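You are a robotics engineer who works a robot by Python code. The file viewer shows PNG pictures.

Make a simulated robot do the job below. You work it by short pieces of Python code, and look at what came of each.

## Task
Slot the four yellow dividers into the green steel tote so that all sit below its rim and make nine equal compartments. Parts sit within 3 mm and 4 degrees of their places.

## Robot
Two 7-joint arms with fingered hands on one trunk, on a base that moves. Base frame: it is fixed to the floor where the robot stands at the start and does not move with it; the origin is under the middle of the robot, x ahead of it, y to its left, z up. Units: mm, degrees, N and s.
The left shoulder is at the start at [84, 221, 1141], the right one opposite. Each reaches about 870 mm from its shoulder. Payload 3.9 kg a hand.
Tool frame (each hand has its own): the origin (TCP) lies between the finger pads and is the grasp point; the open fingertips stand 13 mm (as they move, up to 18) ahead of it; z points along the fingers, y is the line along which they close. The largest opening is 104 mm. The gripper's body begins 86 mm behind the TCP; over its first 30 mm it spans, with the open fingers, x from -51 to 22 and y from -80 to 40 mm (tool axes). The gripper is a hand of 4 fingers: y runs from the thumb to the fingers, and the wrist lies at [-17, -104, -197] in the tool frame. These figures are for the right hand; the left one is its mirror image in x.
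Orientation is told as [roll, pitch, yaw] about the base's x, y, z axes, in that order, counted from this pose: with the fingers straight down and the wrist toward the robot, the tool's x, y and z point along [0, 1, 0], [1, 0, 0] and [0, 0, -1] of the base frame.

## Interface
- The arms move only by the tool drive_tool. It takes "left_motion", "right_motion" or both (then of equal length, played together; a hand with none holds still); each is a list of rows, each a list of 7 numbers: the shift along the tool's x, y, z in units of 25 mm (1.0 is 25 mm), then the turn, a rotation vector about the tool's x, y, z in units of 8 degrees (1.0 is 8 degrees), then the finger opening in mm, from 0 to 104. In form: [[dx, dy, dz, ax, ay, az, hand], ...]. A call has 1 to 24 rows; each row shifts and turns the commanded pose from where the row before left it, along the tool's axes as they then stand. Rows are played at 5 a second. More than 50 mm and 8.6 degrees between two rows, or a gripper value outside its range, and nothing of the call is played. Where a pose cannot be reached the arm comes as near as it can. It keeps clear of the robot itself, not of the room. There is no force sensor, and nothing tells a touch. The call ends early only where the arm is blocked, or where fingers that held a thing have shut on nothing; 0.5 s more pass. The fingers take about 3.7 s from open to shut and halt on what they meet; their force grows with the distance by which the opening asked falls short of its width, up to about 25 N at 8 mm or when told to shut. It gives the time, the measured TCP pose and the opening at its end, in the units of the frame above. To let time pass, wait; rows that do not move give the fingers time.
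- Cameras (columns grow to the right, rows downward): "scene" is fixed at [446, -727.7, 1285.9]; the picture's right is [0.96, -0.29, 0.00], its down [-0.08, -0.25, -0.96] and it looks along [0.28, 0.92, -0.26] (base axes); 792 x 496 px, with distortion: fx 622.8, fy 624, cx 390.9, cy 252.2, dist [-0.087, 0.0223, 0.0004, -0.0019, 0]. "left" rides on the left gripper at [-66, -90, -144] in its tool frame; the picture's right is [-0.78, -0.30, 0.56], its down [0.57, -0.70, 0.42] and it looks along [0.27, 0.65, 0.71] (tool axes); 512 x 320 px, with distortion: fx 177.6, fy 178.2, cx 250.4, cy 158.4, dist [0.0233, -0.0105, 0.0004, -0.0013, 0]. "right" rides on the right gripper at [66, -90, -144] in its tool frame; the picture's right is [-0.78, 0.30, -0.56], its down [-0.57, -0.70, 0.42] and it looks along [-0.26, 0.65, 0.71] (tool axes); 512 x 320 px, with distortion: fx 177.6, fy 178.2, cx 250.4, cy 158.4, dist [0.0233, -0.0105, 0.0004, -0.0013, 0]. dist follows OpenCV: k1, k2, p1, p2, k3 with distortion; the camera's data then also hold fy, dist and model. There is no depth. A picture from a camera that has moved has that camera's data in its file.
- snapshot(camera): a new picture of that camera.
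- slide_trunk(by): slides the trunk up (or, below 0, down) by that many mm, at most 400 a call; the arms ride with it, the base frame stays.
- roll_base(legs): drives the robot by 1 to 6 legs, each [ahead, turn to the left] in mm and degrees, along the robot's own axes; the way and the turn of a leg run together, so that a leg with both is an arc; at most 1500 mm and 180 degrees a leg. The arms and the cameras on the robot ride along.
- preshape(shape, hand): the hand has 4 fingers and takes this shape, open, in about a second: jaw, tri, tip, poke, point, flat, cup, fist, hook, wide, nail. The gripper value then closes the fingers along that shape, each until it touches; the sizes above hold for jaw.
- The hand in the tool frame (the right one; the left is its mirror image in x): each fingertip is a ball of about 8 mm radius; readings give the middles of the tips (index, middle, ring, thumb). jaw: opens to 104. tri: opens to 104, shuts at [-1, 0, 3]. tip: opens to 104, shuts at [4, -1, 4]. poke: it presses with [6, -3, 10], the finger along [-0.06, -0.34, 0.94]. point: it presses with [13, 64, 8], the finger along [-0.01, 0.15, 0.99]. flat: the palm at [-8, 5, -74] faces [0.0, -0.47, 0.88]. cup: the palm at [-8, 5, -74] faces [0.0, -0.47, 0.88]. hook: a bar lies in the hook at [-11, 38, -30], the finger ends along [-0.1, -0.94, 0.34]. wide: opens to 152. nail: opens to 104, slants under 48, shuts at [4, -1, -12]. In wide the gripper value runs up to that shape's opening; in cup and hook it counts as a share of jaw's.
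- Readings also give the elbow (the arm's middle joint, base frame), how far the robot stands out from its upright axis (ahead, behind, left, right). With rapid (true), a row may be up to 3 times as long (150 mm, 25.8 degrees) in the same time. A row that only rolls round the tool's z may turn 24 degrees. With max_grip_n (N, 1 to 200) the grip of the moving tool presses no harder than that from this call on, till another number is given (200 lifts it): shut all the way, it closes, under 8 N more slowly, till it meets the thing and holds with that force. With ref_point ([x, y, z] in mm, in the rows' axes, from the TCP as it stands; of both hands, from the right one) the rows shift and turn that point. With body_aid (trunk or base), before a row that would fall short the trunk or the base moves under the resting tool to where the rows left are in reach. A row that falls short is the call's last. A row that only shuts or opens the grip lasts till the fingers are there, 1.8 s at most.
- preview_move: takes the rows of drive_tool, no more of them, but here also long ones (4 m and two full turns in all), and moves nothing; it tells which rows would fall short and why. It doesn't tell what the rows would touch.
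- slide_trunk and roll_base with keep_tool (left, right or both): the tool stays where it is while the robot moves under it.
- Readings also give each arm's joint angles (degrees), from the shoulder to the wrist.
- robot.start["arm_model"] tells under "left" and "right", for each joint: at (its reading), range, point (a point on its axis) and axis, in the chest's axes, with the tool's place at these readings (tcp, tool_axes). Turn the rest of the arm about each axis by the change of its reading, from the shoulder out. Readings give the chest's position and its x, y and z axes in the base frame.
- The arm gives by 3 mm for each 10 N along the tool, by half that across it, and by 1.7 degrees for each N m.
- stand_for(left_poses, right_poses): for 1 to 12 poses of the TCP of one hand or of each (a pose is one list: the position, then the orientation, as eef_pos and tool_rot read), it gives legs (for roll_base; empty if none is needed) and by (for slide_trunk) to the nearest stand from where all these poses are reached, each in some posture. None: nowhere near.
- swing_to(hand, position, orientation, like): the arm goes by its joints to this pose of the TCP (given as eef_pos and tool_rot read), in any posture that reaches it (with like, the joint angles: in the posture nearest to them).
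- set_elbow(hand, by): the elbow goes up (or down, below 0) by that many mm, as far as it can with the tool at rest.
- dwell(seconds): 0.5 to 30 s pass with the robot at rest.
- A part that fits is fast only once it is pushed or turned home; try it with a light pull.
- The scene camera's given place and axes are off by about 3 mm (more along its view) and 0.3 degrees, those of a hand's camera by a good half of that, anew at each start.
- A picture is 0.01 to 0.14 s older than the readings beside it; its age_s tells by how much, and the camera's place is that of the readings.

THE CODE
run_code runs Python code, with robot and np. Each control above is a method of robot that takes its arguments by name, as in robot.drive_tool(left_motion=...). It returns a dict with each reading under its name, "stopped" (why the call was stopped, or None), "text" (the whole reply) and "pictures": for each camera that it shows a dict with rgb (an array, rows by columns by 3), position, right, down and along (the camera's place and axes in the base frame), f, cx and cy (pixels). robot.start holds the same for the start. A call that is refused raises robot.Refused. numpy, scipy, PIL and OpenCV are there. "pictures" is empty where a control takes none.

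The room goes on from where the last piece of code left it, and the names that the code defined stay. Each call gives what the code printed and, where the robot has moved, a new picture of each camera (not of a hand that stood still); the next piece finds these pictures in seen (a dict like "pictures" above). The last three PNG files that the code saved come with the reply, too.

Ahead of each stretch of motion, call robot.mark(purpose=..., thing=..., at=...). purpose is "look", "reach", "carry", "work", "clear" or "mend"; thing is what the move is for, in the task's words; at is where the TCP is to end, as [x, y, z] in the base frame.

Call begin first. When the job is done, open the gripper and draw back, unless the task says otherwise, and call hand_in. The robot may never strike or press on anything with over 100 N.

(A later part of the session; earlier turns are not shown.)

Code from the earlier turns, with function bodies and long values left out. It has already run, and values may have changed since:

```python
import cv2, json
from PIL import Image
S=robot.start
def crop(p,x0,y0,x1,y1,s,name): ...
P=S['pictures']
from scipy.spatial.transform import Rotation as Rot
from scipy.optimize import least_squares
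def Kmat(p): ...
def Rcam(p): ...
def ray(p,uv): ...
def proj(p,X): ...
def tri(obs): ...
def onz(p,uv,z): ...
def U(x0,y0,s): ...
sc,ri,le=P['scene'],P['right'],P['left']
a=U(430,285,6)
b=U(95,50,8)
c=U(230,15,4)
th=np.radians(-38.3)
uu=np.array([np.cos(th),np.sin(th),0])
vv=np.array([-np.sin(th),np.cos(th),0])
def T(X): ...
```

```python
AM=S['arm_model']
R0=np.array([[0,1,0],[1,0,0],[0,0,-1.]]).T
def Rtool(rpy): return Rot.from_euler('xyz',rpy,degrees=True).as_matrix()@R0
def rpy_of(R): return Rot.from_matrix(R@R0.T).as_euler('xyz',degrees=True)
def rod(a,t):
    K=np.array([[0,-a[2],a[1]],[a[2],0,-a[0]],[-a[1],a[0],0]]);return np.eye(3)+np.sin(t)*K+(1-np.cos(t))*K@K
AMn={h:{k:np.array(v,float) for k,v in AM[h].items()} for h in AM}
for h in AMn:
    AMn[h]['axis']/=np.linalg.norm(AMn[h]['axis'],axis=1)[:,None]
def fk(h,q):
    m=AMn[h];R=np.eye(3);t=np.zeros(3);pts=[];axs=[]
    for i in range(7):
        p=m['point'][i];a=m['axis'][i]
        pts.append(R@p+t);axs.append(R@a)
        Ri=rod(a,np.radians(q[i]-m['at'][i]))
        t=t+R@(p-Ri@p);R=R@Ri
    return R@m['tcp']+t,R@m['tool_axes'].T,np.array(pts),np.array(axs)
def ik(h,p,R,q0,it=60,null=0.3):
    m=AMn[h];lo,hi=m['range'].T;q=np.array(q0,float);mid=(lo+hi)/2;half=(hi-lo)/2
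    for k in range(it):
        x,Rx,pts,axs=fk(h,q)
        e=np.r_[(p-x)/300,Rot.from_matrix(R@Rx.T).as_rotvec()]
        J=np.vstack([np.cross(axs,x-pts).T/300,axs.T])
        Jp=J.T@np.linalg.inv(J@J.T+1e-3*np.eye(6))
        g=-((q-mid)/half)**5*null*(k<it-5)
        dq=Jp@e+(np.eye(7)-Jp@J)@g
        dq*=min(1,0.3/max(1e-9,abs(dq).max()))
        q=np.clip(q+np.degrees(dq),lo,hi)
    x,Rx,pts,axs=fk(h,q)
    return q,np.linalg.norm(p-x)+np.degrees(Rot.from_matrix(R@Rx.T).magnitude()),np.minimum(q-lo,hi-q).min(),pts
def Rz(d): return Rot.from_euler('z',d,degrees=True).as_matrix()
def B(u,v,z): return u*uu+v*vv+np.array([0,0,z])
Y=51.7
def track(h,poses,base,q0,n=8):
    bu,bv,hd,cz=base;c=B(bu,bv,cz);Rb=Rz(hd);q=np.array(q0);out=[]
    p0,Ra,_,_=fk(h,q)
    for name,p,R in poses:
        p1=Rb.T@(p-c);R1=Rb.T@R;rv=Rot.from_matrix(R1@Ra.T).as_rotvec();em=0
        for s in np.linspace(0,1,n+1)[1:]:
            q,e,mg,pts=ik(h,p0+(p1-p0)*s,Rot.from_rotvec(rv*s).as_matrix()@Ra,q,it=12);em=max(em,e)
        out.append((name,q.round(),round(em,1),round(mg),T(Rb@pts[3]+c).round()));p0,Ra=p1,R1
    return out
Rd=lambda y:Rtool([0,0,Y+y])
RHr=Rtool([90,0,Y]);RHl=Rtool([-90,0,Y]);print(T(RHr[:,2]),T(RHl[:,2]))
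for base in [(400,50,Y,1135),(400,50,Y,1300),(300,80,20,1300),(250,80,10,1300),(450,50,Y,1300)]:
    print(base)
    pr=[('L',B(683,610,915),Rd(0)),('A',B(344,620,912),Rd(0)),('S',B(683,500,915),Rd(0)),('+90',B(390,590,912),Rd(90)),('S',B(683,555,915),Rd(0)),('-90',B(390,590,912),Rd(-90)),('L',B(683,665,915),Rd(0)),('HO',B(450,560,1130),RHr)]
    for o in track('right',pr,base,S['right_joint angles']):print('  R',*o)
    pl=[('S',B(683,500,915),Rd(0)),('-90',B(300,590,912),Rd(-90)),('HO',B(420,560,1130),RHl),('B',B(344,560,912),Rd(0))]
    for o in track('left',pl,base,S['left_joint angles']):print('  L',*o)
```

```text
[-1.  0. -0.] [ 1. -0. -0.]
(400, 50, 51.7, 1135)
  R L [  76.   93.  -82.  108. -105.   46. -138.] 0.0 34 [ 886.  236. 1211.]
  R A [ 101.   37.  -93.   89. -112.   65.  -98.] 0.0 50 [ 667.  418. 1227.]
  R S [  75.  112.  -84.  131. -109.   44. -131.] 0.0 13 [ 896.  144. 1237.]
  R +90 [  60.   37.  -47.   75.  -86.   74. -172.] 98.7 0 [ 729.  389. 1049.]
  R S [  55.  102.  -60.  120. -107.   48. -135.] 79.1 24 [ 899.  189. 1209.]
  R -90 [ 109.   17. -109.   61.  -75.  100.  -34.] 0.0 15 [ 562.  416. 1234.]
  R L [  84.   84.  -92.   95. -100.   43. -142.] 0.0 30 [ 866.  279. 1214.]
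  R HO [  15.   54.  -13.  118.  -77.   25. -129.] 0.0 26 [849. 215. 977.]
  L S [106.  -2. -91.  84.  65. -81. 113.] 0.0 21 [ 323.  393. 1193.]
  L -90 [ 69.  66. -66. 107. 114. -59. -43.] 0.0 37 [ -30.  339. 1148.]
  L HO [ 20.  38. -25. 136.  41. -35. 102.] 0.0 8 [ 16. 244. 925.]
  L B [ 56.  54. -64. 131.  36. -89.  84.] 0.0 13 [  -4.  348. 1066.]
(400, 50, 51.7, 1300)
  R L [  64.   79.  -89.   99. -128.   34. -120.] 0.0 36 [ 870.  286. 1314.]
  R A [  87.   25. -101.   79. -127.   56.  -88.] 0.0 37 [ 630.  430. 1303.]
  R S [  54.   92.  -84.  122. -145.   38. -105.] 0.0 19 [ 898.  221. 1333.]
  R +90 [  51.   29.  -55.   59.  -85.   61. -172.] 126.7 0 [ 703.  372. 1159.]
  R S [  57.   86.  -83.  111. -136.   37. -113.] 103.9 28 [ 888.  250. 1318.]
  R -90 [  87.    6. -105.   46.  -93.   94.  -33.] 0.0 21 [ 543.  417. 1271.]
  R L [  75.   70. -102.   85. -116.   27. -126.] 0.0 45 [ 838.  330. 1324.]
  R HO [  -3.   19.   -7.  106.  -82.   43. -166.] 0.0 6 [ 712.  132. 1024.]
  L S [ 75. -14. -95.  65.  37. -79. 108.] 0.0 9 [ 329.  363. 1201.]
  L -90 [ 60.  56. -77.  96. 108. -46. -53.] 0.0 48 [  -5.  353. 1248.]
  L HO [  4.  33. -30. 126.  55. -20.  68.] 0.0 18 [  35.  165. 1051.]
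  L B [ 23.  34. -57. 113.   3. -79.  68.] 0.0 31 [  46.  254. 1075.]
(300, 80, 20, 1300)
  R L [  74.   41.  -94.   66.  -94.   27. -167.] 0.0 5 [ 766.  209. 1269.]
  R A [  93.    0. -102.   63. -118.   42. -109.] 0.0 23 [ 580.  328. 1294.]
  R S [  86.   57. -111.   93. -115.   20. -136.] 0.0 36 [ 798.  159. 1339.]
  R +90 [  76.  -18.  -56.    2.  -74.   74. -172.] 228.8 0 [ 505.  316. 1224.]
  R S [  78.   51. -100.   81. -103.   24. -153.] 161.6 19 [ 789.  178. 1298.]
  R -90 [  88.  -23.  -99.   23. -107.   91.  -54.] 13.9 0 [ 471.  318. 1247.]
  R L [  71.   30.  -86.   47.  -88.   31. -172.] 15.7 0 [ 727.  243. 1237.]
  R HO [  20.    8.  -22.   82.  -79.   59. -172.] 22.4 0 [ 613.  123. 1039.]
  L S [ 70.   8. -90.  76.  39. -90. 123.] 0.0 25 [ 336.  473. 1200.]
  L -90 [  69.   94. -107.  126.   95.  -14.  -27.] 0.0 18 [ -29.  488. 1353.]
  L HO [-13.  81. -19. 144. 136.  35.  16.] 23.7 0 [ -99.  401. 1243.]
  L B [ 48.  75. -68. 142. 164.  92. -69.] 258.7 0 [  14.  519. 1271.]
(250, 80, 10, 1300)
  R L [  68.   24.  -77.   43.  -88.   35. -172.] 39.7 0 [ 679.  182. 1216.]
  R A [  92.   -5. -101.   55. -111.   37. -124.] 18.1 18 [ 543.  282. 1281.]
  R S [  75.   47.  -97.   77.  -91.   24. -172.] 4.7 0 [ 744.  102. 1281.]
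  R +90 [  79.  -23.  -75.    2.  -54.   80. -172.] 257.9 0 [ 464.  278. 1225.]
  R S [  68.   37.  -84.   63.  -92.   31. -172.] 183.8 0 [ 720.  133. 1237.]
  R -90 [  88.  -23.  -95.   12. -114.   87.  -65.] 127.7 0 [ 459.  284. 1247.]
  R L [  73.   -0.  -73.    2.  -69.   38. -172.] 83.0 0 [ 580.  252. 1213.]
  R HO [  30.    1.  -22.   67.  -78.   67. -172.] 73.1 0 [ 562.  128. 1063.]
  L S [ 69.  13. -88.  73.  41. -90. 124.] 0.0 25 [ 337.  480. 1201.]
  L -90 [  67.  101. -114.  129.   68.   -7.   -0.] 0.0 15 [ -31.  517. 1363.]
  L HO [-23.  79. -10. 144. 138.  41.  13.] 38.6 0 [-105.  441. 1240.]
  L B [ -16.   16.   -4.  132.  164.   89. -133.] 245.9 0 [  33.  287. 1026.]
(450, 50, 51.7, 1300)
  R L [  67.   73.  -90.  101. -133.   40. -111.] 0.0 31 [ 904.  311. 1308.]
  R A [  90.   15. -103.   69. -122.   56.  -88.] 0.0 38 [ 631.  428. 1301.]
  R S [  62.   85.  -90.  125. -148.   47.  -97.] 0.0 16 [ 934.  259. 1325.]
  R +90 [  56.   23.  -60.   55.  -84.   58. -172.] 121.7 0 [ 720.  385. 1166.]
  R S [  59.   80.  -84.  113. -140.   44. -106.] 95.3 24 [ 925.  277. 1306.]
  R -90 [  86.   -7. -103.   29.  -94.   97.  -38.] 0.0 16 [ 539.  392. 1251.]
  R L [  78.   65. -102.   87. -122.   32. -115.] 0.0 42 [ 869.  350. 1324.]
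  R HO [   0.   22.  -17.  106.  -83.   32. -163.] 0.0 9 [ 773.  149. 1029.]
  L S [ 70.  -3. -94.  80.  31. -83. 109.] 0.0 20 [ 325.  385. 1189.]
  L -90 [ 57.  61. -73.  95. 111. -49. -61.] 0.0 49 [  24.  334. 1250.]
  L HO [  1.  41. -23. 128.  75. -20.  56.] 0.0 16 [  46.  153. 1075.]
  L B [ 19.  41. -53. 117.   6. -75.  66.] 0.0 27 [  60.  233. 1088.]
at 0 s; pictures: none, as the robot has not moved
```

```python
for base in [(280,50,Y,1135),(280,50,Y,1260),(280,80,45,1260),(250,80,40,1260),(330,60,Y,1260)]:
    print(base)
    pr=[('L',B(683,610,915),Rd(0)),('A',B(344,620,912),Rd(0)),('S',B(683,555,915),Rd(0)),('+90',B(300,590,912),Rd(90)),('S',B(683,500,915),Rd(0)),('Sup',B(683,500,1000),Rd(0)),('-90u',B(390,590,1000),Rd(-90)),('-90',B(390,590,912),Rd(-90)),('L',B(683,665,915),Rd(0)),('HO',B(362,560,1130),RHr)]
    for o in track('right',pr,base,[70,80,-85,100,70,-40,45]):print('  R',*o)
    pl=[('HO',B(326,560,1130),RHl),('Bu',B(344,560,1000),Rd(0)),('B',B(344,560,912),Rd(0))]
    for o in track('left',pl,base,S['left_joint angles']):print('  L',*o)
```

```text
(280, 50, 51.7, 1135)
  R L [ 49. 104. -66. 119.  68. -38.  46.] 0.0 25 [ 781.  177. 1209.]
  R A [ 65.  55. -70. 120.  42. -79.  82.] 0.0 24 [ 677.  364. 1101.]
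  R S [ 36. 116. -58. 129.  65. -31.  51.] 0.0 15 [ 771.  134. 1248.]
  R +90 [ 60.  50. -53. 105.  96. -67. -30.] 0.0 39 [ 663.  369. 1079.]
  R S [ 24. 131. -55. 138.  55. -17.  64.] 0.0 6 [ 737.  106. 1307.]
  R Sup [ 58. 133. -67. 140.  89. -36.  35.] 0.0 4 [ 741.   57. 1285.]
  R -90u [ 122.   43. -110.  103.  110.  -98.  160.] 13.9 12 [ 548.  375. 1323.]
  R -90 [ 116.   37. -116.  103.  106.  -89.  165.] 0.0 7 [ 529.  396. 1292.]
  R L [ 67.  94. -81. 107.  71. -39.  42.] 0.0 37 [ 772.  226. 1197.]
  R HO [ 26.  92. -24. 138. 123.   3.  60.] 0.0 6 [ 786.  190. 1156.]
  L HO [ 20.  29. -27. 135.  36. -40.  99.] 0.0 9 [-64. 252. 904.]
  L Bu [ 89.  41. -75. 120.  58. -91.  98.] 0.0 24 [ -22.  417. 1183.]
  L B [ 89.  39. -90. 119.  50. -80. 106.] 0.0 25 [ -16.  419. 1176.]
(280, 50, 51.7, 1260)
  R L [ 36.  91. -68. 110.  44. -29.  59.] 0.0 34 [ 784.  203. 1269.]
  R A [ 45.  45. -68. 109.  22. -74.  78.] 0.0 35 [ 659.  334. 1125.]
  R S [ 14.  98. -51. 118.  36. -27.  66.] 0.0 26 [ 790.  160. 1285.]
  R +90 [ 54.  46. -63.  98.  91. -55. -38.] 0.0 46 [ 652.  362. 1164.]
  R S [-14. 108. -31. 123.  17. -20.  87.] 0.0 21 [ 784.  137. 1330.]
  R Sup [  7. 128. -48. 132.  25. -12.  91.] 0.0 12 [ 743.  133. 1423.]
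  R -90u [  95.   40.  -99.  102.   89. -102.  168.] 0.0 4 [ 574.  417. 1327.]
  R -90 [  92.   33. -109.   96.   87.  -91.  170.] 0.0 2 [ 545.  426. 1297.]
  R L [ 52.  84. -80.  99.  53. -29.  53.] 0.0 45 [ 768.  250. 1262.]
  R HO [  4.  64. -19. 131. 107. -10.  45.] 0.0 13 [ 758.  165. 1128.]
  L HO [  7.  28. -32. 128.  42. -26.  80.] 0.0 16 [ -62.  183. 1002.]
  L Bu [ 56.  28. -69. 113.  25. -96.  86.] 0.0 19 [  -9.  384. 1131.]
  L B [ 60.  30. -84. 107.  24. -83.  97.] 0.0 32 [ -14.  389. 1145.]
(280, 80, 45, 1260)
  R L [ 39.  85. -68. 111.  43. -34.  56.] 0.0 33 [ 794.  196. 1249.]
  R A [ 47.  38. -71. 109.  20. -76.  77.] 0.0 35 [ 659.  334. 1113.]
  R S [ 20.  92. -53. 120.  37. -33.  59.] 0.0 24 [ 800.  148. 1258.]
  R +90 [ 57.  39. -66.  98.  89. -56. -37.] 0.0 46 [ 657.  365. 1159.]
  R S [ -4.  99. -35. 127.  28. -29.  67.] 0.0 17 [ 799.  108. 1286.]
  R Sup [  1. 122. -35. 135.  38. -19.  76.] 0.0 9 [ 764.  117. 1401.]
  R -90u [ 100.   32. -101.  102.   92.  -99.  169.] 0.0 3 [ 570.  422. 1339.]
  R -90 [  98.   24. -112.   96.   91.  -88.  171.] 0.0 1 [ 536.  432. 1313.]
  R L [ 55.  78. -82. 100.  50. -32.  53.] 0.0 44 [ 779.  248. 1252.]
  R HO [ 15.  66. -32. 133. 105.  -6.  48.] 0.0 11 [ 771.  176. 1142.]
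  L HO [ -5.  31. -27. 137.  35. -24.  83.] 0.0 7 [ -71.  190. 1005.]
  L Bu [  46.   32.  -64.  123.   19. -104.   87.] 0.0 11 [  -6.  415. 1099.]
  L B [ 54.  38. -82. 118.  20. -89. 101.] 0.0 26 [ -21.  432. 1134.]
(250, 80, 40, 1260)
  R L [ 44.  79. -69. 105.  51. -34.  45.] 0.0 39 [ 765.  182. 1233.]
  R A [ 48.  36. -71. 107.  21. -73.  73.] 0.0 37 [ 642.  308. 1114.]
  R S [ 28.  85. -56. 115.  45. -35.  47.] 0.0 29 [ 773.  130. 1237.]
  R +90 [ 58.  35. -65.  94.  91. -59. -42.] 0.0 50 [ 633.  342. 1155.]
  R S [  7.  91. -39. 123.  40. -33.  50.] 0.0 21 [ 772.   81. 1249.]
  R Sup [  6. 106. -29. 130.  58. -32.  48.] 0.0 14 [ 764.   76. 1329.]
  R -90u [  98.   31.  -98.  100.   88. -101.  165.] 0.0 7 [ 564.  399. 1326.]
  R -90 [  95.   23. -109.   94.   86.  -90.  167.] 0.0 5 [ 535.  410. 1298.]
  R L [ 59.  71. -82.  93.  58. -31.  43.] 0.0 51 [ 748.  237. 1243.]
  R HO [ 14.  55. -25. 128. 107. -20.  42.] 0.0 16 [ 720.  143. 1096.]
  L HO [ -8.  29. -27. 138.  24. -24.  89.] 0.0 6 [-82. 201. 999.]
  L Bu [  43.   30.  -61.  122.   16. -107.   87.] 0.0 8 [  -2.  429. 1085.]
  L B [ 53.  38. -82. 117.  21. -91. 105.] 0.0 24 [ -21.  457. 1134.]
(330, 60, 51.7, 1260)
  R L [ 35.  90. -67. 115.  36. -35.  67.] 0.0 29 [ 833.  217. 1260.]
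  R A [ 48.  37. -71. 107.  20. -78.  82.] 0.0 37 [ 674.  361. 1116.]
  R S [ 14.  95. -51. 124.  29. -35.  72.] 0.0 20 [ 841.  173. 1272.]
  R +90 [ 58.  40. -67.  97.  87. -53. -32.] 0.0 47 [ 675.  387. 1164.]
  R S [-11. 104. -34. 130.  16. -30.  86.] 0.0 14 [ 839.  144. 1310.]
  R Sup [  6. 127. -44. 139.  23. -20.  95.] 0.0 5 [ 795.  145. 1421.]
  R -90u [ 102.   31. -104.   98.   98.  -98.  171.] 0.0 1 [ 571.  432. 1349.]
  R -90 [ 100.   22. -115.   91.   98.  -86.  172.] 0.7 0 [ 533.  438. 1321.]
  R L [ 52.  83. -81. 105.  43. -33.  64.] 0.0 39 [ 816.  264. 1259.]
  R HO [  6.  55. -31. 132.  50.  -8.  90.] 0.0 12 [ 779.  183. 1085.]
  L HO [  2.  34. -24. 133.  56. -26.  71.] 0.0 11 [ -46.  166. 1016.]
  L Bu [ 50.  35. -65. 122.  24. -96.  83.] 0.0 19 [  -4.  371. 1122.]
  L B [ 53.  38. -81. 115.  20. -83.  93.] 0.0 29 [ -11.  373. 1132.]
at 0 s; pictures: none, as the robot has not moved
```

```python
def drawarm(im,h,q,base,col):
    bu,bv,hd,cz=base;c=B(bu,bv,cz);Rb=Rz(hd)
    x,R,pts,_=fk(h,q);W=np.vstack([pts[[0,1,3,5,6]],x])@Rb.T+c
    rad=[70,65,50,45,40,15]
    for i in range(5):
        for s in np.linspace(0,1,12):
            X=W[i]*(1-s)+W[i+1]*s;d=(X-sc['position'])@sc['along']
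            if d<100: continue
            cc=(X-sc['position'])@Rcam(sc).T;uv=cc[:2]/cc[2]*623+[391,252]
            cv2.circle(im,tuple(int(t) for t in uv),int((rad[i]*(1-s)+rad[i+1]*s)*623/d),col,1)
ims=[]
for base in [(280,10,Y,1300),(260,30,45,1300),(280,10,Y,1200)]:
    print(base)
    pr=[('L',B(683,610,915),Rd(0)),('Au',B(344,620,1000),Rd(0)),('A',B(344,620,912),Rd(0)),('S',B(683,500,915),Rd(0)),('Sup',B(683,500,1000),Rd(0)),('-90u',B(390,590,1000),Rd(-90)),('-90',B(390,590,912),Rd(-90))]
    o1=track('right',pr,base,S['right_joint angles'])
    pr=[('S',B(683,555,915),Rd(0)),('+90',B(300,590,912),Rd(90)),('L',B(683,665,915),Rd(0)),('HO',B(362,560,1130),RHr)]
    o2=track('right',pr,base,[70,80,-85,100,70,-40,45])
    for o in o1+o2:print('  R',*o)
    pl=[('HO',B(326,560,1130),RHl),('Bu',B(344,560,1000),Rd(0)),('B',B(344,560,912),Rd(0))]
    for o in track('left',pl,base,S['left_joint angles']):print('  L',*o)
    im=sc['rgb'].copy()
    drawarm(im,'right',o1[2][1],base,(255,0,0));drawarm(im,'right',o1[-1][1],base,(0,255,0));drawarm(im,'right',o2[1][1],base,(0,0,255));ims.append(im)
Image.fromarray(np.vstack(ims)).save('a.png')
```

```text
(280, 10, 51.7, 1300)
  R L [  55.   81.  -85.   78.  -91.   21. -166.] 0.0 6 [ 761.  226. 1299.]
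  R Au [  86.   50.  -93.   91. -121.   55. -106.] 0.0 43 [ 629.  358. 1341.]
  R A [  83.   42. -101.   83. -128.   47.  -98.] 0.0 36 [ 600.  372. 1308.]
  R S [  56.   97.  -92.  101. -114.   17. -140.] 0.0 32 [ 781.  162. 1349.]
  R Sup [  48.  108.  -76.  108.  -96.   23. -157.] 0.0 15 [ 781.  119. 1381.]
  R -90u [  94.   31. -105.   66.  -93.   95.  -38.] 0.0 20 [ 531.  388. 1347.]
  R -90 [  86.   23. -107.   57.  -96.   89.  -38.] 0.0 26 [ 509.  389. 1291.]
  R S [ 30.  88. -67. 107.  35. -27.  65.] 0.0 37 [ 784.  159. 1288.]
  R +90 [ 57.  38. -66.  82.  96. -54. -48.] 0.0 61 [ 616.  339. 1198.]
  R L [ 34.  65. -50.  83.  52. -39.  34.] 0.0 61 [ 741.  224. 1204.]
  R HO [  5.  44. -15. 119. 100. -25.  39.] 0.0 25 [ 697.  132. 1090.]
  L HO [ 12.  28. -32. 117.  53. -20.  70.] 0.0 27 [ -62.  167. 1049.]
  L Bu [ 50.  23. -65. 102.  19. -89.  79.] 0.0 26 [   7.  328. 1140.]
  L B [ 50.  23. -76.  94.  16. -78.  86.] 0.0 37 [   5.  323. 1134.]
(260, 30, 45, 1300)
  R L [  57.   74.  -84.   75.  -89.   23. -172.] 0.0 0 [ 751.  214. 1284.]
  R Au [  89.   45.  -95.   90. -120.   53. -107.] 0.0 44 [ 622.  350. 1346.]
  R A [  85.   37. -102.   83. -127.   45.  -99.] 0.0 37 [ 594.  364. 1310.]
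  R S [  65.   92. -100.   98. -107.   15. -149.] 0.0 23 [ 771.  154. 1344.]
  R Sup [  56.  102.  -81.  106.  -94.   25. -163.] 0.0 9 [ 773.  107. 1366.]
  R -90u [  96.   25. -105.   66.  -93.   94.  -40.] 0.0 21 [ 524.  381. 1349.]
  R -90 [  88.   18. -107.   56.  -97.   88.  -39.] 0.0 27 [ 504.  383. 1291.]
  R S [ 35.  82. -68. 105.  40. -29.  55.] 0.0 39 [ 772.  145. 1269.]
  R +90 [ 58.  32. -66.  80.  95. -56. -50.] 0.0 55 [ 606.  329. 1191.]
  R L [ 38.  58. -51.  80.  53. -41.  28.] 0.0 64 [ 722.  218. 1190.]
  R HO [  8.  39. -17. 118.  99. -32.  37.] 0.0 26 [ 668.  122. 1075.]
  L HO [  2.  28. -28. 124.  42. -20.  76.] 0.0 20 [ -70.  176. 1038.]
  L Bu [ 43.  25. -61. 108.  13. -95.  80.] 0.0 20 [   3.  354. 1116.]
  L B [ 44.  27. -73. 100.  12. -83.  89.] 0.0 32 [  -7.  355. 1120.]
(280, 10, 51.7, 1200)
  R L [  59.   90.  -78.   86.  -88.   32. -167.] 0.0 5 [ 772.  196. 1240.]
  R Au [  93.   56.  -88.   94. -111.   61. -113.] 0.0 50 [ 644.  343. 1283.]
  R A [  91.   51.  -97.   91. -118.   53. -105.] 0.0 46 [ 626.  358. 1259.]
  R S [  59.  110.  -85.  109.  -94.   24. -159.] 0.0 13 [ 779.  114. 1288.]
  R Sup [  53.  118.  -70.  112.  -80.   33. -168.] 0.0 4 [ 770.   82. 1315.]
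  R -90u [ 107.   36. -107.   71.  -84.   99.  -42.] 0.0 16 [ 537.  373. 1314.]
  R -90 [  99.   31. -110.   67.  -88.   93.  -39.] 0.0 22 [ 525.  386. 1266.]
  R S [ 41. 101. -68. 118.  53. -31.  55.] 0.0 26 [ 784.  140. 1254.]
  R +90 [ 61.  44. -59.  91.  97. -62. -40.] 0.0 53 [ 636.  342. 1131.]
  R L [ 40.  76. -49.  93.  61. -46.  34.] 0.0 51 [ 761.  217. 1160.]
  R HO [ 14.  62. -18. 128.  91. -15.  67.] 0.0 16 [ 750.  162. 1068.]
  L HO [ 18.  27. -28. 125.  43. -31.  87.] 0.0 19 [-57. 201. 960.]
  L Bu [ 73.  34. -72. 111.  42. -90.  89.] 0.0 25 [ -13.  375. 1161.]
  L B [ 75.  33. -86. 107.  38. -79.  98.] 0.0 36 [ -11.  376. 1160.]
at 0 s; pictures: a.png
```

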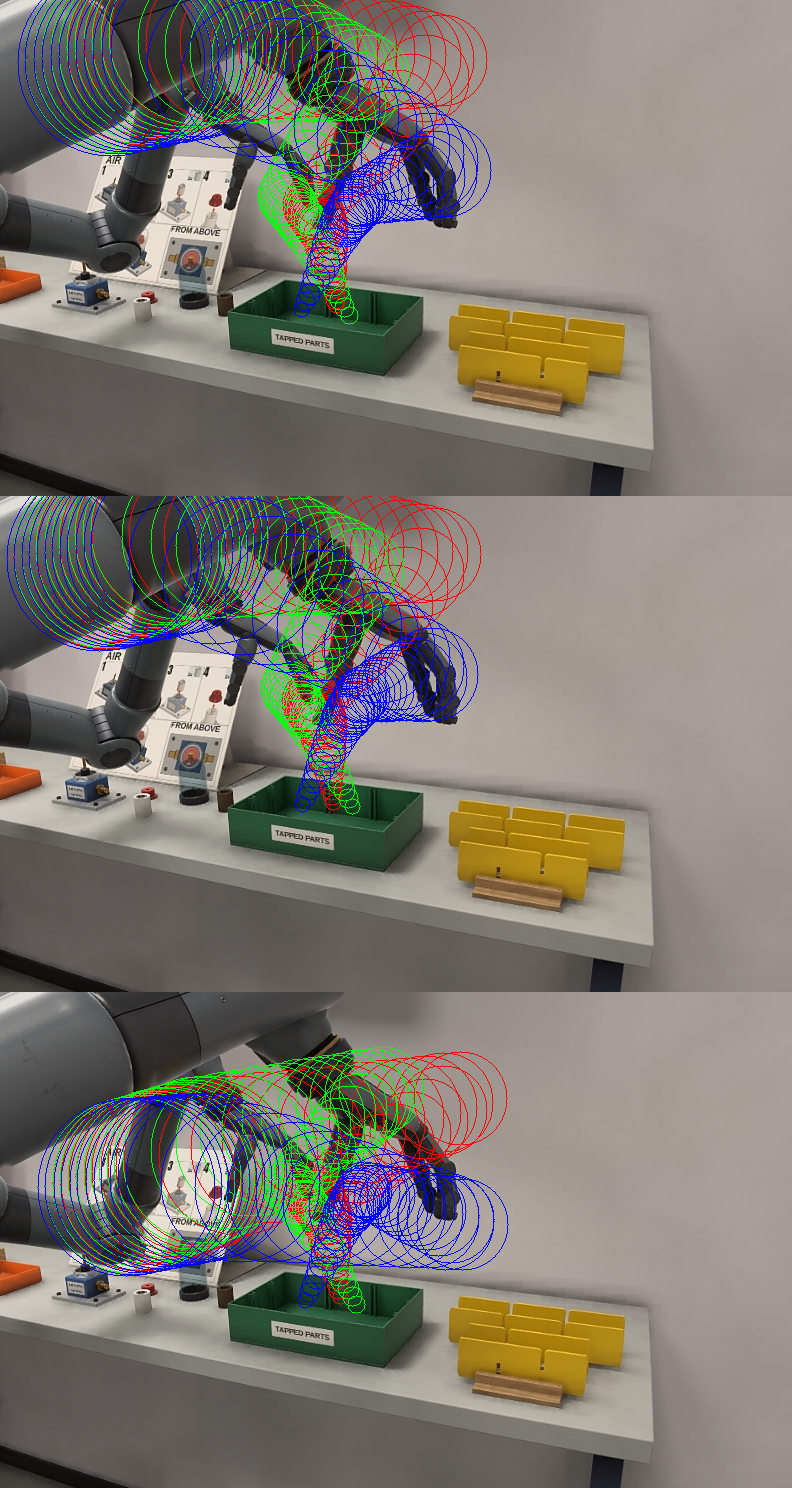

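```python
LOG=[('start',dict(P),S)]
def show(r,keys=('t','stopped','right_grip_width','left_grip_width','right_joint angles','left_joint angles','chest position','robot x, y, heading')):
    for h in ('right','left'):
        print(h,'uvz',T(np.array(r[h+'_eef_pos'])),'rot',r[h+'_tool_rot'],'tips',np.array(r[h+'_fingertips']).tolist())
    print({k:(np.array(r[k]).tolist()) for k in keys if k in r})
robot.mark(purpose='reach',thing='first long yellow divider',at=B(683,610,915).tolist())
r=robot.slide_trunk(by=170,keep_tool='left');show(r)
if not r['stopped']:
    r=robot.roll_base(legs=[[0,-35.5],[350,0],[0,87.1]]);show(r)
print(r['text'])
```

```text
right uvz [ 567.5   276.29 1324.  ] rot [0.0, 0.0, 0.1] tips [[12.4, 58.7, 3.3], [-11.7, 60.3, 4.4], [-34.9, 59.3, -0.2], [0.5, -59.8, 0.2]]
left uvz [ 276.89  527.29 1106.  ] rot [0.0, -0.1, -0.1] tips [[-12.1, 59.2, 2.0], [11.6, 60.0, 3.6], [35.1, 60.1, 0.1], [-0.3, -60.1, 0.5]]
{'t': 3.0, 'stopped': None, 'right_grip_width': 103.7, 'left_grip_width': 103.5, 'right_joint angles': [98.1, 67.1, -66.5, 85.7, -97.1, 81.0, -138.5], 'left_joint angles': [18.4, 44.5, -13.6, 127.9, 32.4, -93.6, 38.9], 'chest position': [-0.4, 0.4, 1305.5], 'robot x, y, heading': [-1.1, 4.3, 0.1]}
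right uvz [ 480.91  636.18 1324.2 ] rot [0.0, 0.1, 52.2] tips [[12.4, 58.7, 3.3], [-11.7, 60.3, 4.4], [-34.9, 59.3, -0.2], [0.5, -59.8, 0.2]]
left uvz [ 102.6  561.3 1107.5] rot [0.1, 0.0, 52.1] tips [[-12.1, 59.2, 2.0], [11.6, 60.0, 3.6], [35.1, 60.1, 0.1], [-0.3, -60.1, 0.5]]
{'t': 10.8, 'stopped': None, 'right_grip_width': 103.7, 'left_grip_width': 103.5, 'right_joint angles': [98.1, 67.2, -66.4, 85.8, -97.1, 81.1, -138.5], 'left_joint angles': [18.4, 44.5, -13.5, 128.0, 32.5, -93.7, 38.9], 'chest position': [287.8, -201.5, 1305.5], 'robot x, y, heading': [286.2, -204.0, 52.1]}
t: 10.8
left_eef_pos: [428.4, 376.9, 1107.5]
left_tool_rot: [0.1, 0.0, 52.1]
left_grip_width: 103.5
left_shape: jaw
left_fingertips: [[-12.1, 59.2, 2.0], [11.6, 60.0, 3.6], [35.1, 60.1, 0.1], [-0.3, -60.1, 0.5]]
left_joint angles: [18.4, 44.5, -13.5, 128.0, 32.5, -93.7, 38.9]
left_elbow: [75.7, 200.1, 1116.8]
right_eef_pos: [771.7, 201.2, 1324.2]
right_tool_rot: [0.0, 0.1, 52.2]
right_grip_width: 103.7
right_shape: jaw
right_fingertips: [[12.4, 58.7, 3.3], [-11.7, 60.3, 4.4], [-34.9, 59.3, -0.2], [0.5, -59.8, 0.2]]
right_joint angles: [98.1, 67.2, -66.4, 85.8, -97.1, 81.1, -138.5]
right_elbow: [783.2, -213.5, 1428.4]
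trunk travel left (down, up): [-758.0, 182.0]
robot x, y, heading: [286.2, -204.0, 52.1]
stands out: [693.0, 241.0, 492.0, 467.0]
chest position: [287.8, -201.5, 1305.5]
chest axes: [[0.6126, 0.7904, -0.0002], [-0.7904, 0.6126, 0.0004], [0.0004, -0.0001, 1.0]]
at 11 s; pictures: scene, right, left
```

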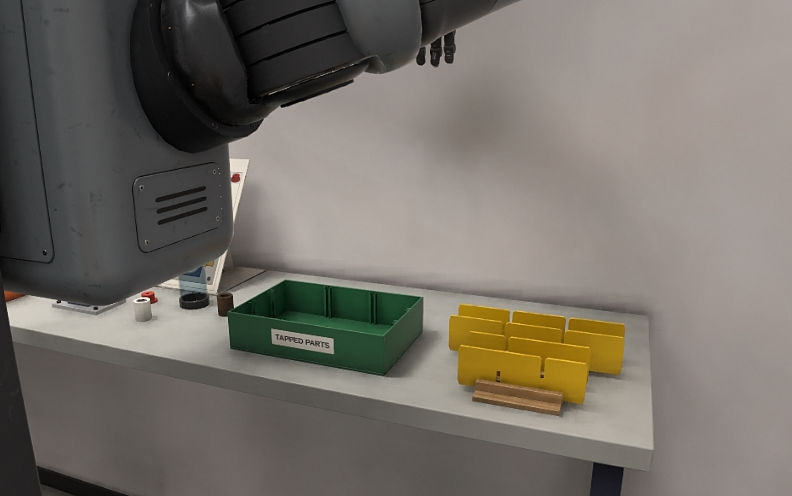

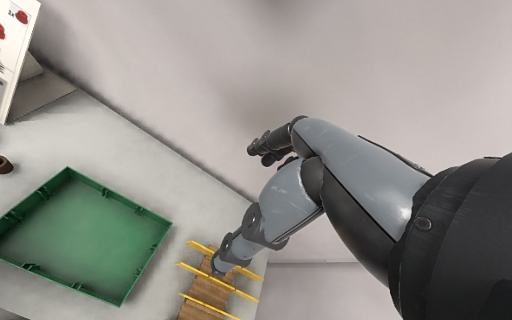

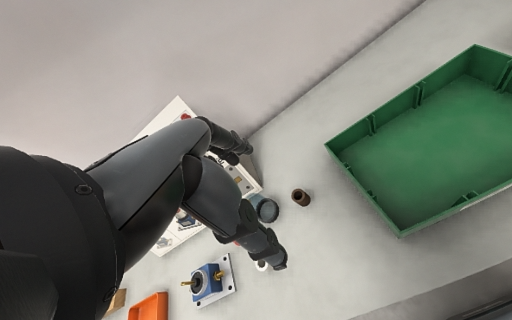

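```python
LOG.append(('stand',dict(seen),r))
crop(seen['left'],315,35,512,245,6,'a.png')
crop(seen['right'],0,155,270,320,6,'b.png')
crop(seen['scene'],315,278,390,330,16,'c.png')
```

```text
at 11 s; pictures: a.png, b.png, c.png
```

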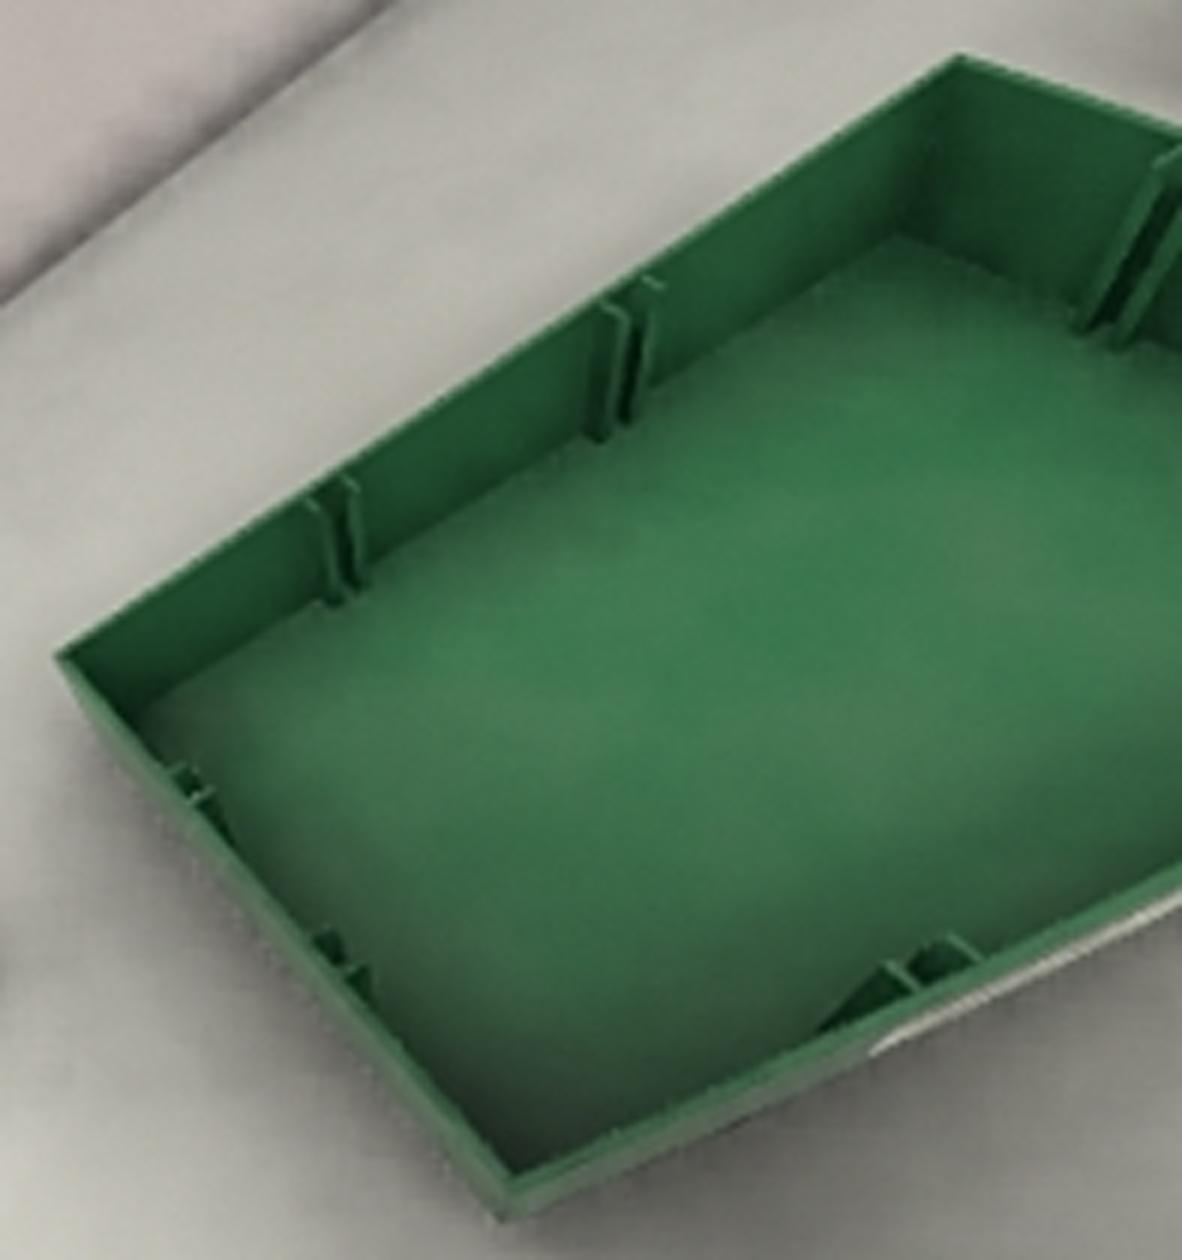

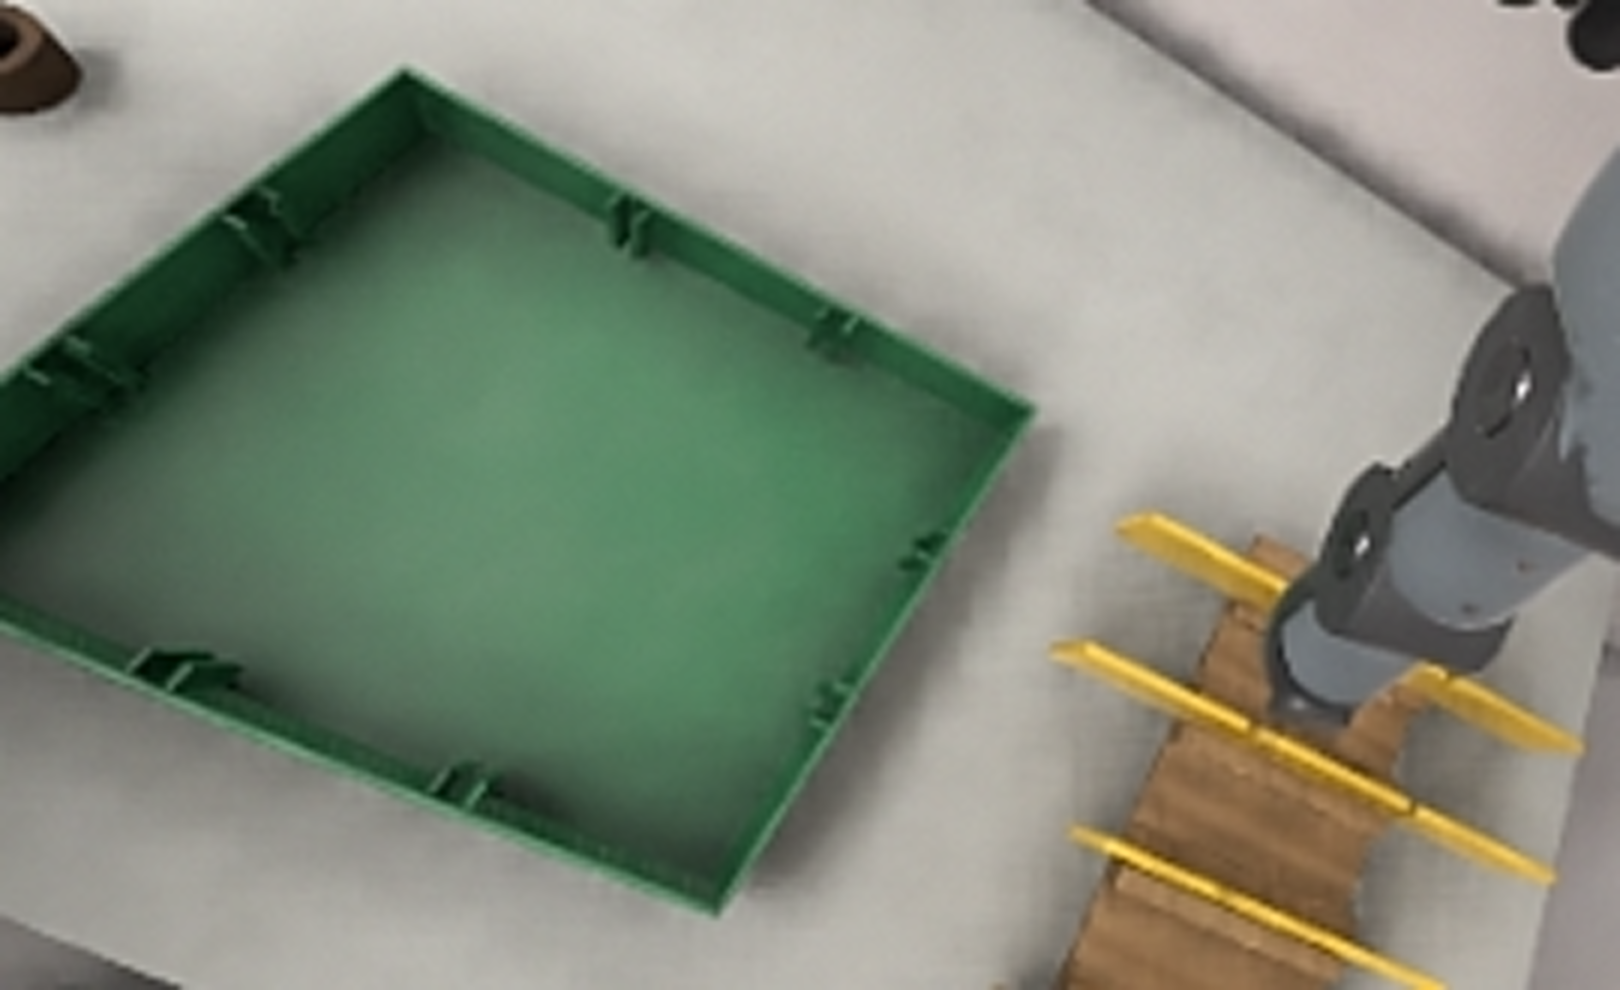

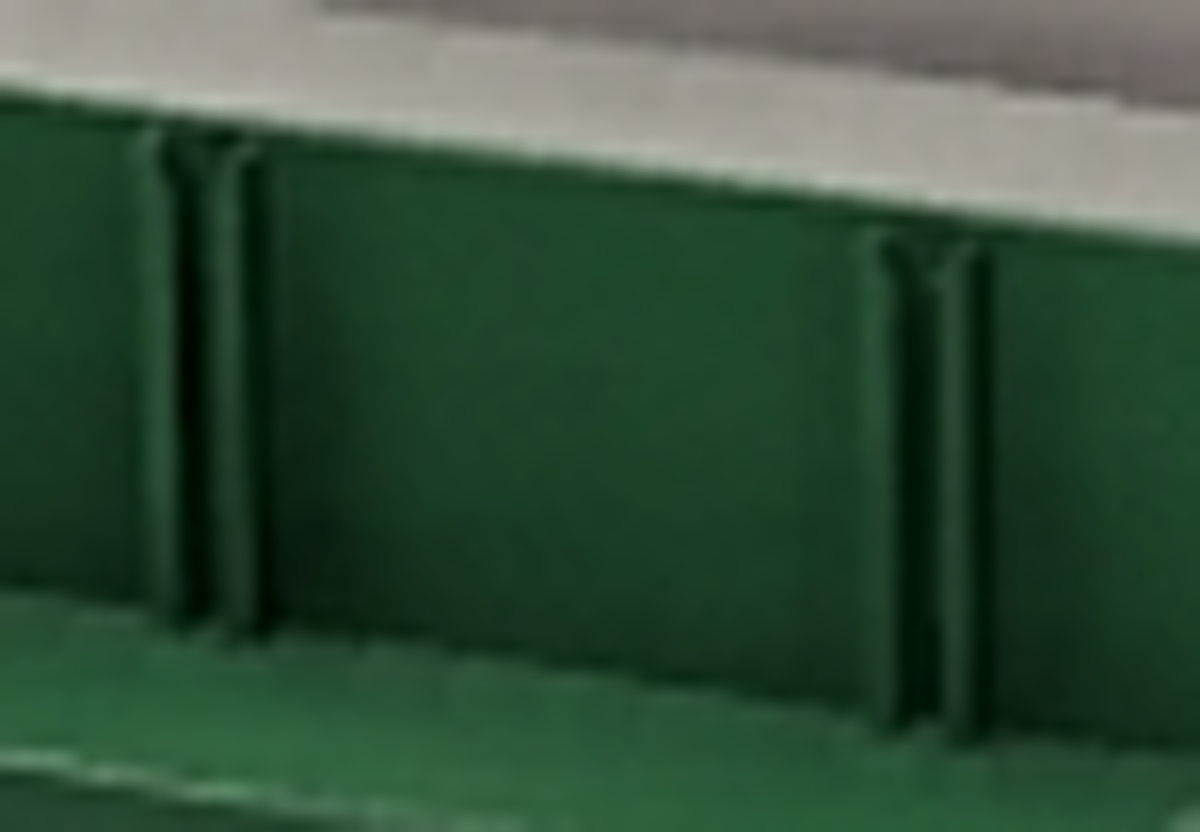

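```python
from scipy.ndimage import map_coordinates, gaussian_filter1d
TB=np.array([uu,vv,[0,0,1.]]).T
def camc(p,d):
    q=dict(p);R=Rcam(p);q['position']=np.array(p['position'])+R.T@d[:3]
    Uu,_,Vt=np.linalg.svd(R);R=Uu@Vt
    R2=Rot.from_rotvec(np.radians(d[3:])).as_matrix().T@R
    q['right'],q['down'],q['along']=R2;return q
def cls(c):
    r,g,b=c
    if g>r*1.2+3 and g>b*1.1: return 'g'
    if r>b*1.9 and g>b*1.6 and r>g and g>0.66*r and r>70: return 'y'
    if abs(r-g)<0.14*r and abs(r-b)<0.25*r and r>95: return 'w'
    return 'o'
def edge_at(im,uv,n,rng=3.0):
    t=np.array([-n[1],n[0]]);s=np.arange(-rng-3,rng+3.01,0.25)
    G=uv[None,None]+s[:,None,None]*n+np.array([-1,0,1.])[None,:,None]*t
    if G[...,0].min()<0 or G[...,1].min()<0 or G[...,0].max()>im.shape[1]-1 or G[...,1].max()>im.shape[0]-1: return None
    pr=np.stack([map_coordinates(im[...,k],[G[...,1],G[...,0]],order=1).mean(1) for k in range(3)],1)
    return s,pr
def find_edge(im,uv,n,kind,rng,outs):
    o=edge_at(im,uv,n,rng)
    if o is None: return None
    s,pr=o;best=None
    for out in outs:
        w={('g','w'):[.5,0,.5],('y','w'):[-.3,-.3,1],('y','g'):[-1,.3,.3]}[(kind,out)]
        g=gaussian_filter1d(pr@np.array(w),2.5,order=1);m=np.abs(s)<=rng
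        i=np.argmax(np.where(m,g,-1e9))
        if abs(s[i])>=rng or g[i]<2: continue
        if cls(pr[i-8])!=kind or cls(pr[i+10])!=out: continue
        d=s[i]+0.25*0.5*(g[i-1]-g[i+1])/(g[i-1]-2*g[i]+g[i+1])
        if best is None or g[i]>best[1]: best=(d,g[i],out)
    return best
def box_sil(c,R,h,cam,step=4,mg=6):
    o=R.T@(cam['position']-c);out=[]
    for k in range(3):
        if h[k]<mg+1: continue
        i,j=[a for a in range(3) if a!=k]
        for si in(-1,1):
            for sj in(-1,1):
                if (si*o[i]>h[i])!=(sj*o[j]>h[j]):
                    for t in np.arange(-h[k]+mg,h[k]-mg+.01,step):
                        l=np.zeros(3);l[i]=si;l[j]=sj;l[k]=t/h[k];out.append((l,k))
    return out
def measure(cam,box,kind,rng=3,outs=('w',),step=4):
    c,R,h=box;im=cam['rgb'].astype(float);res=[];cc=None
    for l,k in box_sil(c,R,h,cam,step):
        X=c+R@(l*h)
        cx=(X-cam['position'])@Rcam(cam).T
        if cx[2]<20 or np.hypot(*cx[:2])/cx[2]>1.9: continue
        l0=np.zeros(3);l0[k]=l[k]
        uv,uv2,cc=proj(cam,[X,X+R[:,k],X-0.02*R@((l-l0)*h)]);t=uv2-uv;t/=np.linalg.norm(t);n=np.array([-t[1],t[0]])
        if n@(uv-cc)<0:n=-n
        e=find_edge(im,uv,n,kind,rng,outs)
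        if e: res.append(np.r_[l,uv+n*e[0],n,e[2]=='g'])
    return np.array(res).reshape(-1,8)
M={'tu':344,'tv':590,'ty':0,'tL':273,'tW':184,'tz':925,'z0':860,'lL':266,'sL':176,'H':60,'pz':928,'th':4,'bg':0,'by':0}
for n,v in zip(['L1','L2','S1','S2'],[665.3,610.5,555.9,501.9]): M[n+'u']=683;M[n+'v']=v;M[n+'y']=0;M[n+'t']=0
def boxes(M):
    o={'tote':(B(M['tu'],M['tv'],(M['tz']+M['z0'])/2),TB@Rz(M['ty']),np.array([M['tL'],M['tW'],M['tz']-M['z0']])/2)}
    for n in ['L1','L2','S1','S2']:
        o[n]=(B(M[n+'u'],M[n+'v'],M['pz']-M['H']/2),TB@Rot.from_euler('xz',[M[n+'t'],M[n+'y']],degrees=True).as_matrix(),np.array([M['lL'] if n[0]=='L' else M['sL'],M['th'],M['H']])/2)
    return o
def bundle(views,M,MC=None,PC=None,rngs=(4,2.5,1.5)):
    keys=list(M);MC=MC or {k:np.zeros(6) for k in('scene','left','right')};PC=[np.zeros(6) for v in views]
    def unpack(x):
        m=dict(zip(keys,x));y=x[len(keys):].reshape(-1,6);return m,dict(zip(('scene','left','right'),y[:3])),y[3:]
    x=np.r_[[M[k] for k in keys],MC['scene'],MC['left'],MC['right'],np.concatenate(PC)].astype(float)
    for rng in rngs:
        m,mc,pc=unpack(x);bx=boxes(m);obs=[]
        for i,(nm,p) in enumerate(views):
            cam=camc(p,mc[nm]+pc[i])
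            for n in bx:
                e=measure(cam,bx[n],'g' if n=='tote' else 'y',rng)
                if len(e): obs.append((i,n,e))
        def f(x):
            m,mc,pc=unpack(x);bx=boxes(m);cams=[camc(p,mc[nm]+pc[i]) for i,(nm,p) in enumerate(views)];r=[]
            for i,n,e in obs:
                c,R,h=bx[n];uv=proj(cams[i],c+(e[:,:3]*h)@R.T)
                d=(((uv-e[:,3:5])*e[:,5:7]).sum(1)+(m['bg'] if n=='tote' else m['by']))/0.25
                r.append(np.sign(d)*np.sqrt(np.log1p(d*d))*0.6)
            r+= [mc['scene']/[3,3,5,.3,.3,.3],mc['left']/[1.7,1.7,2.5,.17,.17,.17],mc['right']/[1.7,1.7,2.5,.17,.17,.17]]
            for i,(nm,p) in enumerate(views): r.append(pc[i]/np.array([.6,.6,.6,.07,.07,.07])*(100 if nm=='scene' else 1))
            r.append([(m['th']-4)/1,m['bg']/.3,m['by']/.3]+[m[n+'t']/2 for n in ['L1','L2','S1','S2']])
            return np.concatenate(r)
        s=least_squares(f,x);x=s.x
        print(rng,sum(len(o[2]) for o in obs),np.sqrt(np.mean(s.fun**2)))
    sd=np.sqrt(np.diag(np.linalg.pinv(s.jac.T@s.jac)))
    m,mc,pc=unpack(x);print({k:(round(float(m[k]),2),round(float(sd[i]),2)) for i,k in enumerate(keys)});print(mc);print(pc)
    return m,mc,pc,obs
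views=[('scene',sc),('left',le),('right',ri),('left',LOG[1][1]['left']),('right',LOG[1][1]['right'])]
M1,MC,PC,obs=bundle(views,M)
def overlay(cam,bxs,reg,s,name,lines=(),pts=None):
    x0,y0,x1,y1=reg;im=cv2.resize(cam['rgb'][y0:y1,x0:x1],None,fx=s,fy=s,interpolation=cv2.INTER_CUBIC)
    L=list(lines)
    for c,R,h in bxs:
        for k in range(3):
            i,j=[a for a in range(3) if a!=k]
            for si in(-1,1):
                for sj in(-1,1):
                    l=np.zeros(3);l[i]=si;l[j]=sj;l2=l.copy();l[k]=-1;l2[k]=1;L.append((c+R@(l*h),c+R@(l2*h)))
    for a,b in L:
        X=a+np.linspace(0,1,12)[:,None]*(b-a);cx=(X-cam['position'])@Rcam(cam).T
        X=X[(cx[:,2]>10)&(np.hypot(cx[:,0],cx[:,1])<2.2*cx[:,2])]
        if len(X)<2: continue
        uv=(proj(cam,X)-[x0,y0]+.5)*s-.5
        cv2.polylines(im,[np.round(uv*16).astype(np.int32)],False,(255,0,80),1,cv2.LINE_AA,4)
    if pts is not None:
        for uv in (pts-[x0,y0]+.5)*s-.5: cv2.circle(im,tuple(int(round(t)) for t in uv),2,(0,80,255),-1)
    Image.fromarray(im).save(name)
cams=[camc(p,MC[nm]+PC[i]) for i,(nm,p) in enumerate(views)]
bx=boxes(M1)
overlay(cams[0],bx.values(),(215,265,650,425),4,'a.png',pts=np.vstack([e[:,3:5] for i,n,e in obs if i==0]))
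overlay(cams[2],bx.values(),(0,35,235,175),6,'b.png',pts=np.vstack([e[:,3:5] for i,n,e in obs if i==2]))
overlay(cams[4],bx.values(),(0,155,270,320),6,'c.png',pts=np.vstack([e[:,3:5] for i,n,e in obs if i==4]))
```

```text
4 1500 0.4229932706474379
2.5 1465 0.39841455554209676
1.5 1464 0.3887628832239604
{'tu': (342.26, 1.01), 'tv': (584.6, 1.17), 'ty': (0.1, 0.11), 'tL': (272.71, 1.2), 'tW': (183.35, 0.93), 'tz': (927.06, 2.08), 'z0': (861.5, 2.25), 'lL': (266.52, 1.14), 'sL': (176.86, 0.81), 'H': (58.54, 0.44), 'pz': (928.03, 2.08), 'th': (5.38, 0.66), 'bg': (-0.23, 0.2), 'by': (-0.36, 0.13), 'L1u': (679.91, 1.98), 'L1v': (660.09, 1.6), 'L1y': (0.11, 0.13), 'L1t': (-0.77, 0.46), 'L2u': (679.93, 1.95), 'L2v': (605.89, 1.46), 'L2y': (-0.01, 0.12), 'L2t': (-0.6, 0.4), 'S1u': (680.27, 1.92), 'S1v': (551.21, 1.35), 'S1y': (0.25, 0.18), 'S1t': (0.09, 0.5), 'S2u': (680.45, 1.89), 'S2v': (496.86, 1.25), 'S2y': (0.05, 0.18), 'S2t': (-0.34, 0.49)}
{'scene': array([ 0.41,  0.48,  6.45, -0.02, -0.25,  0.09]), 'left': array([ 1.49,  2.64, -2.22, -0.02,  0.18, -0.2 ]), 'right': array([ 0.76, -0.36, -2.99, -0.23,  0.1 ,  0.03])}
[[ 0.    0.    0.   -0.   -0.    0.  ]
 [ 0.15  0.57 -0.26 -0.02  0.04 -0.03]
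 [-0.24 -0.29  0.53 -0.03  0.07  0.01]
 [ 0.03 -0.24  0.14  0.02 -0.01 -0.  ]
 [ 0.34  0.24 -0.7  -0.   -0.05 -0.01]]
at 11 s; pictures: a.png, b.png, c.png
```

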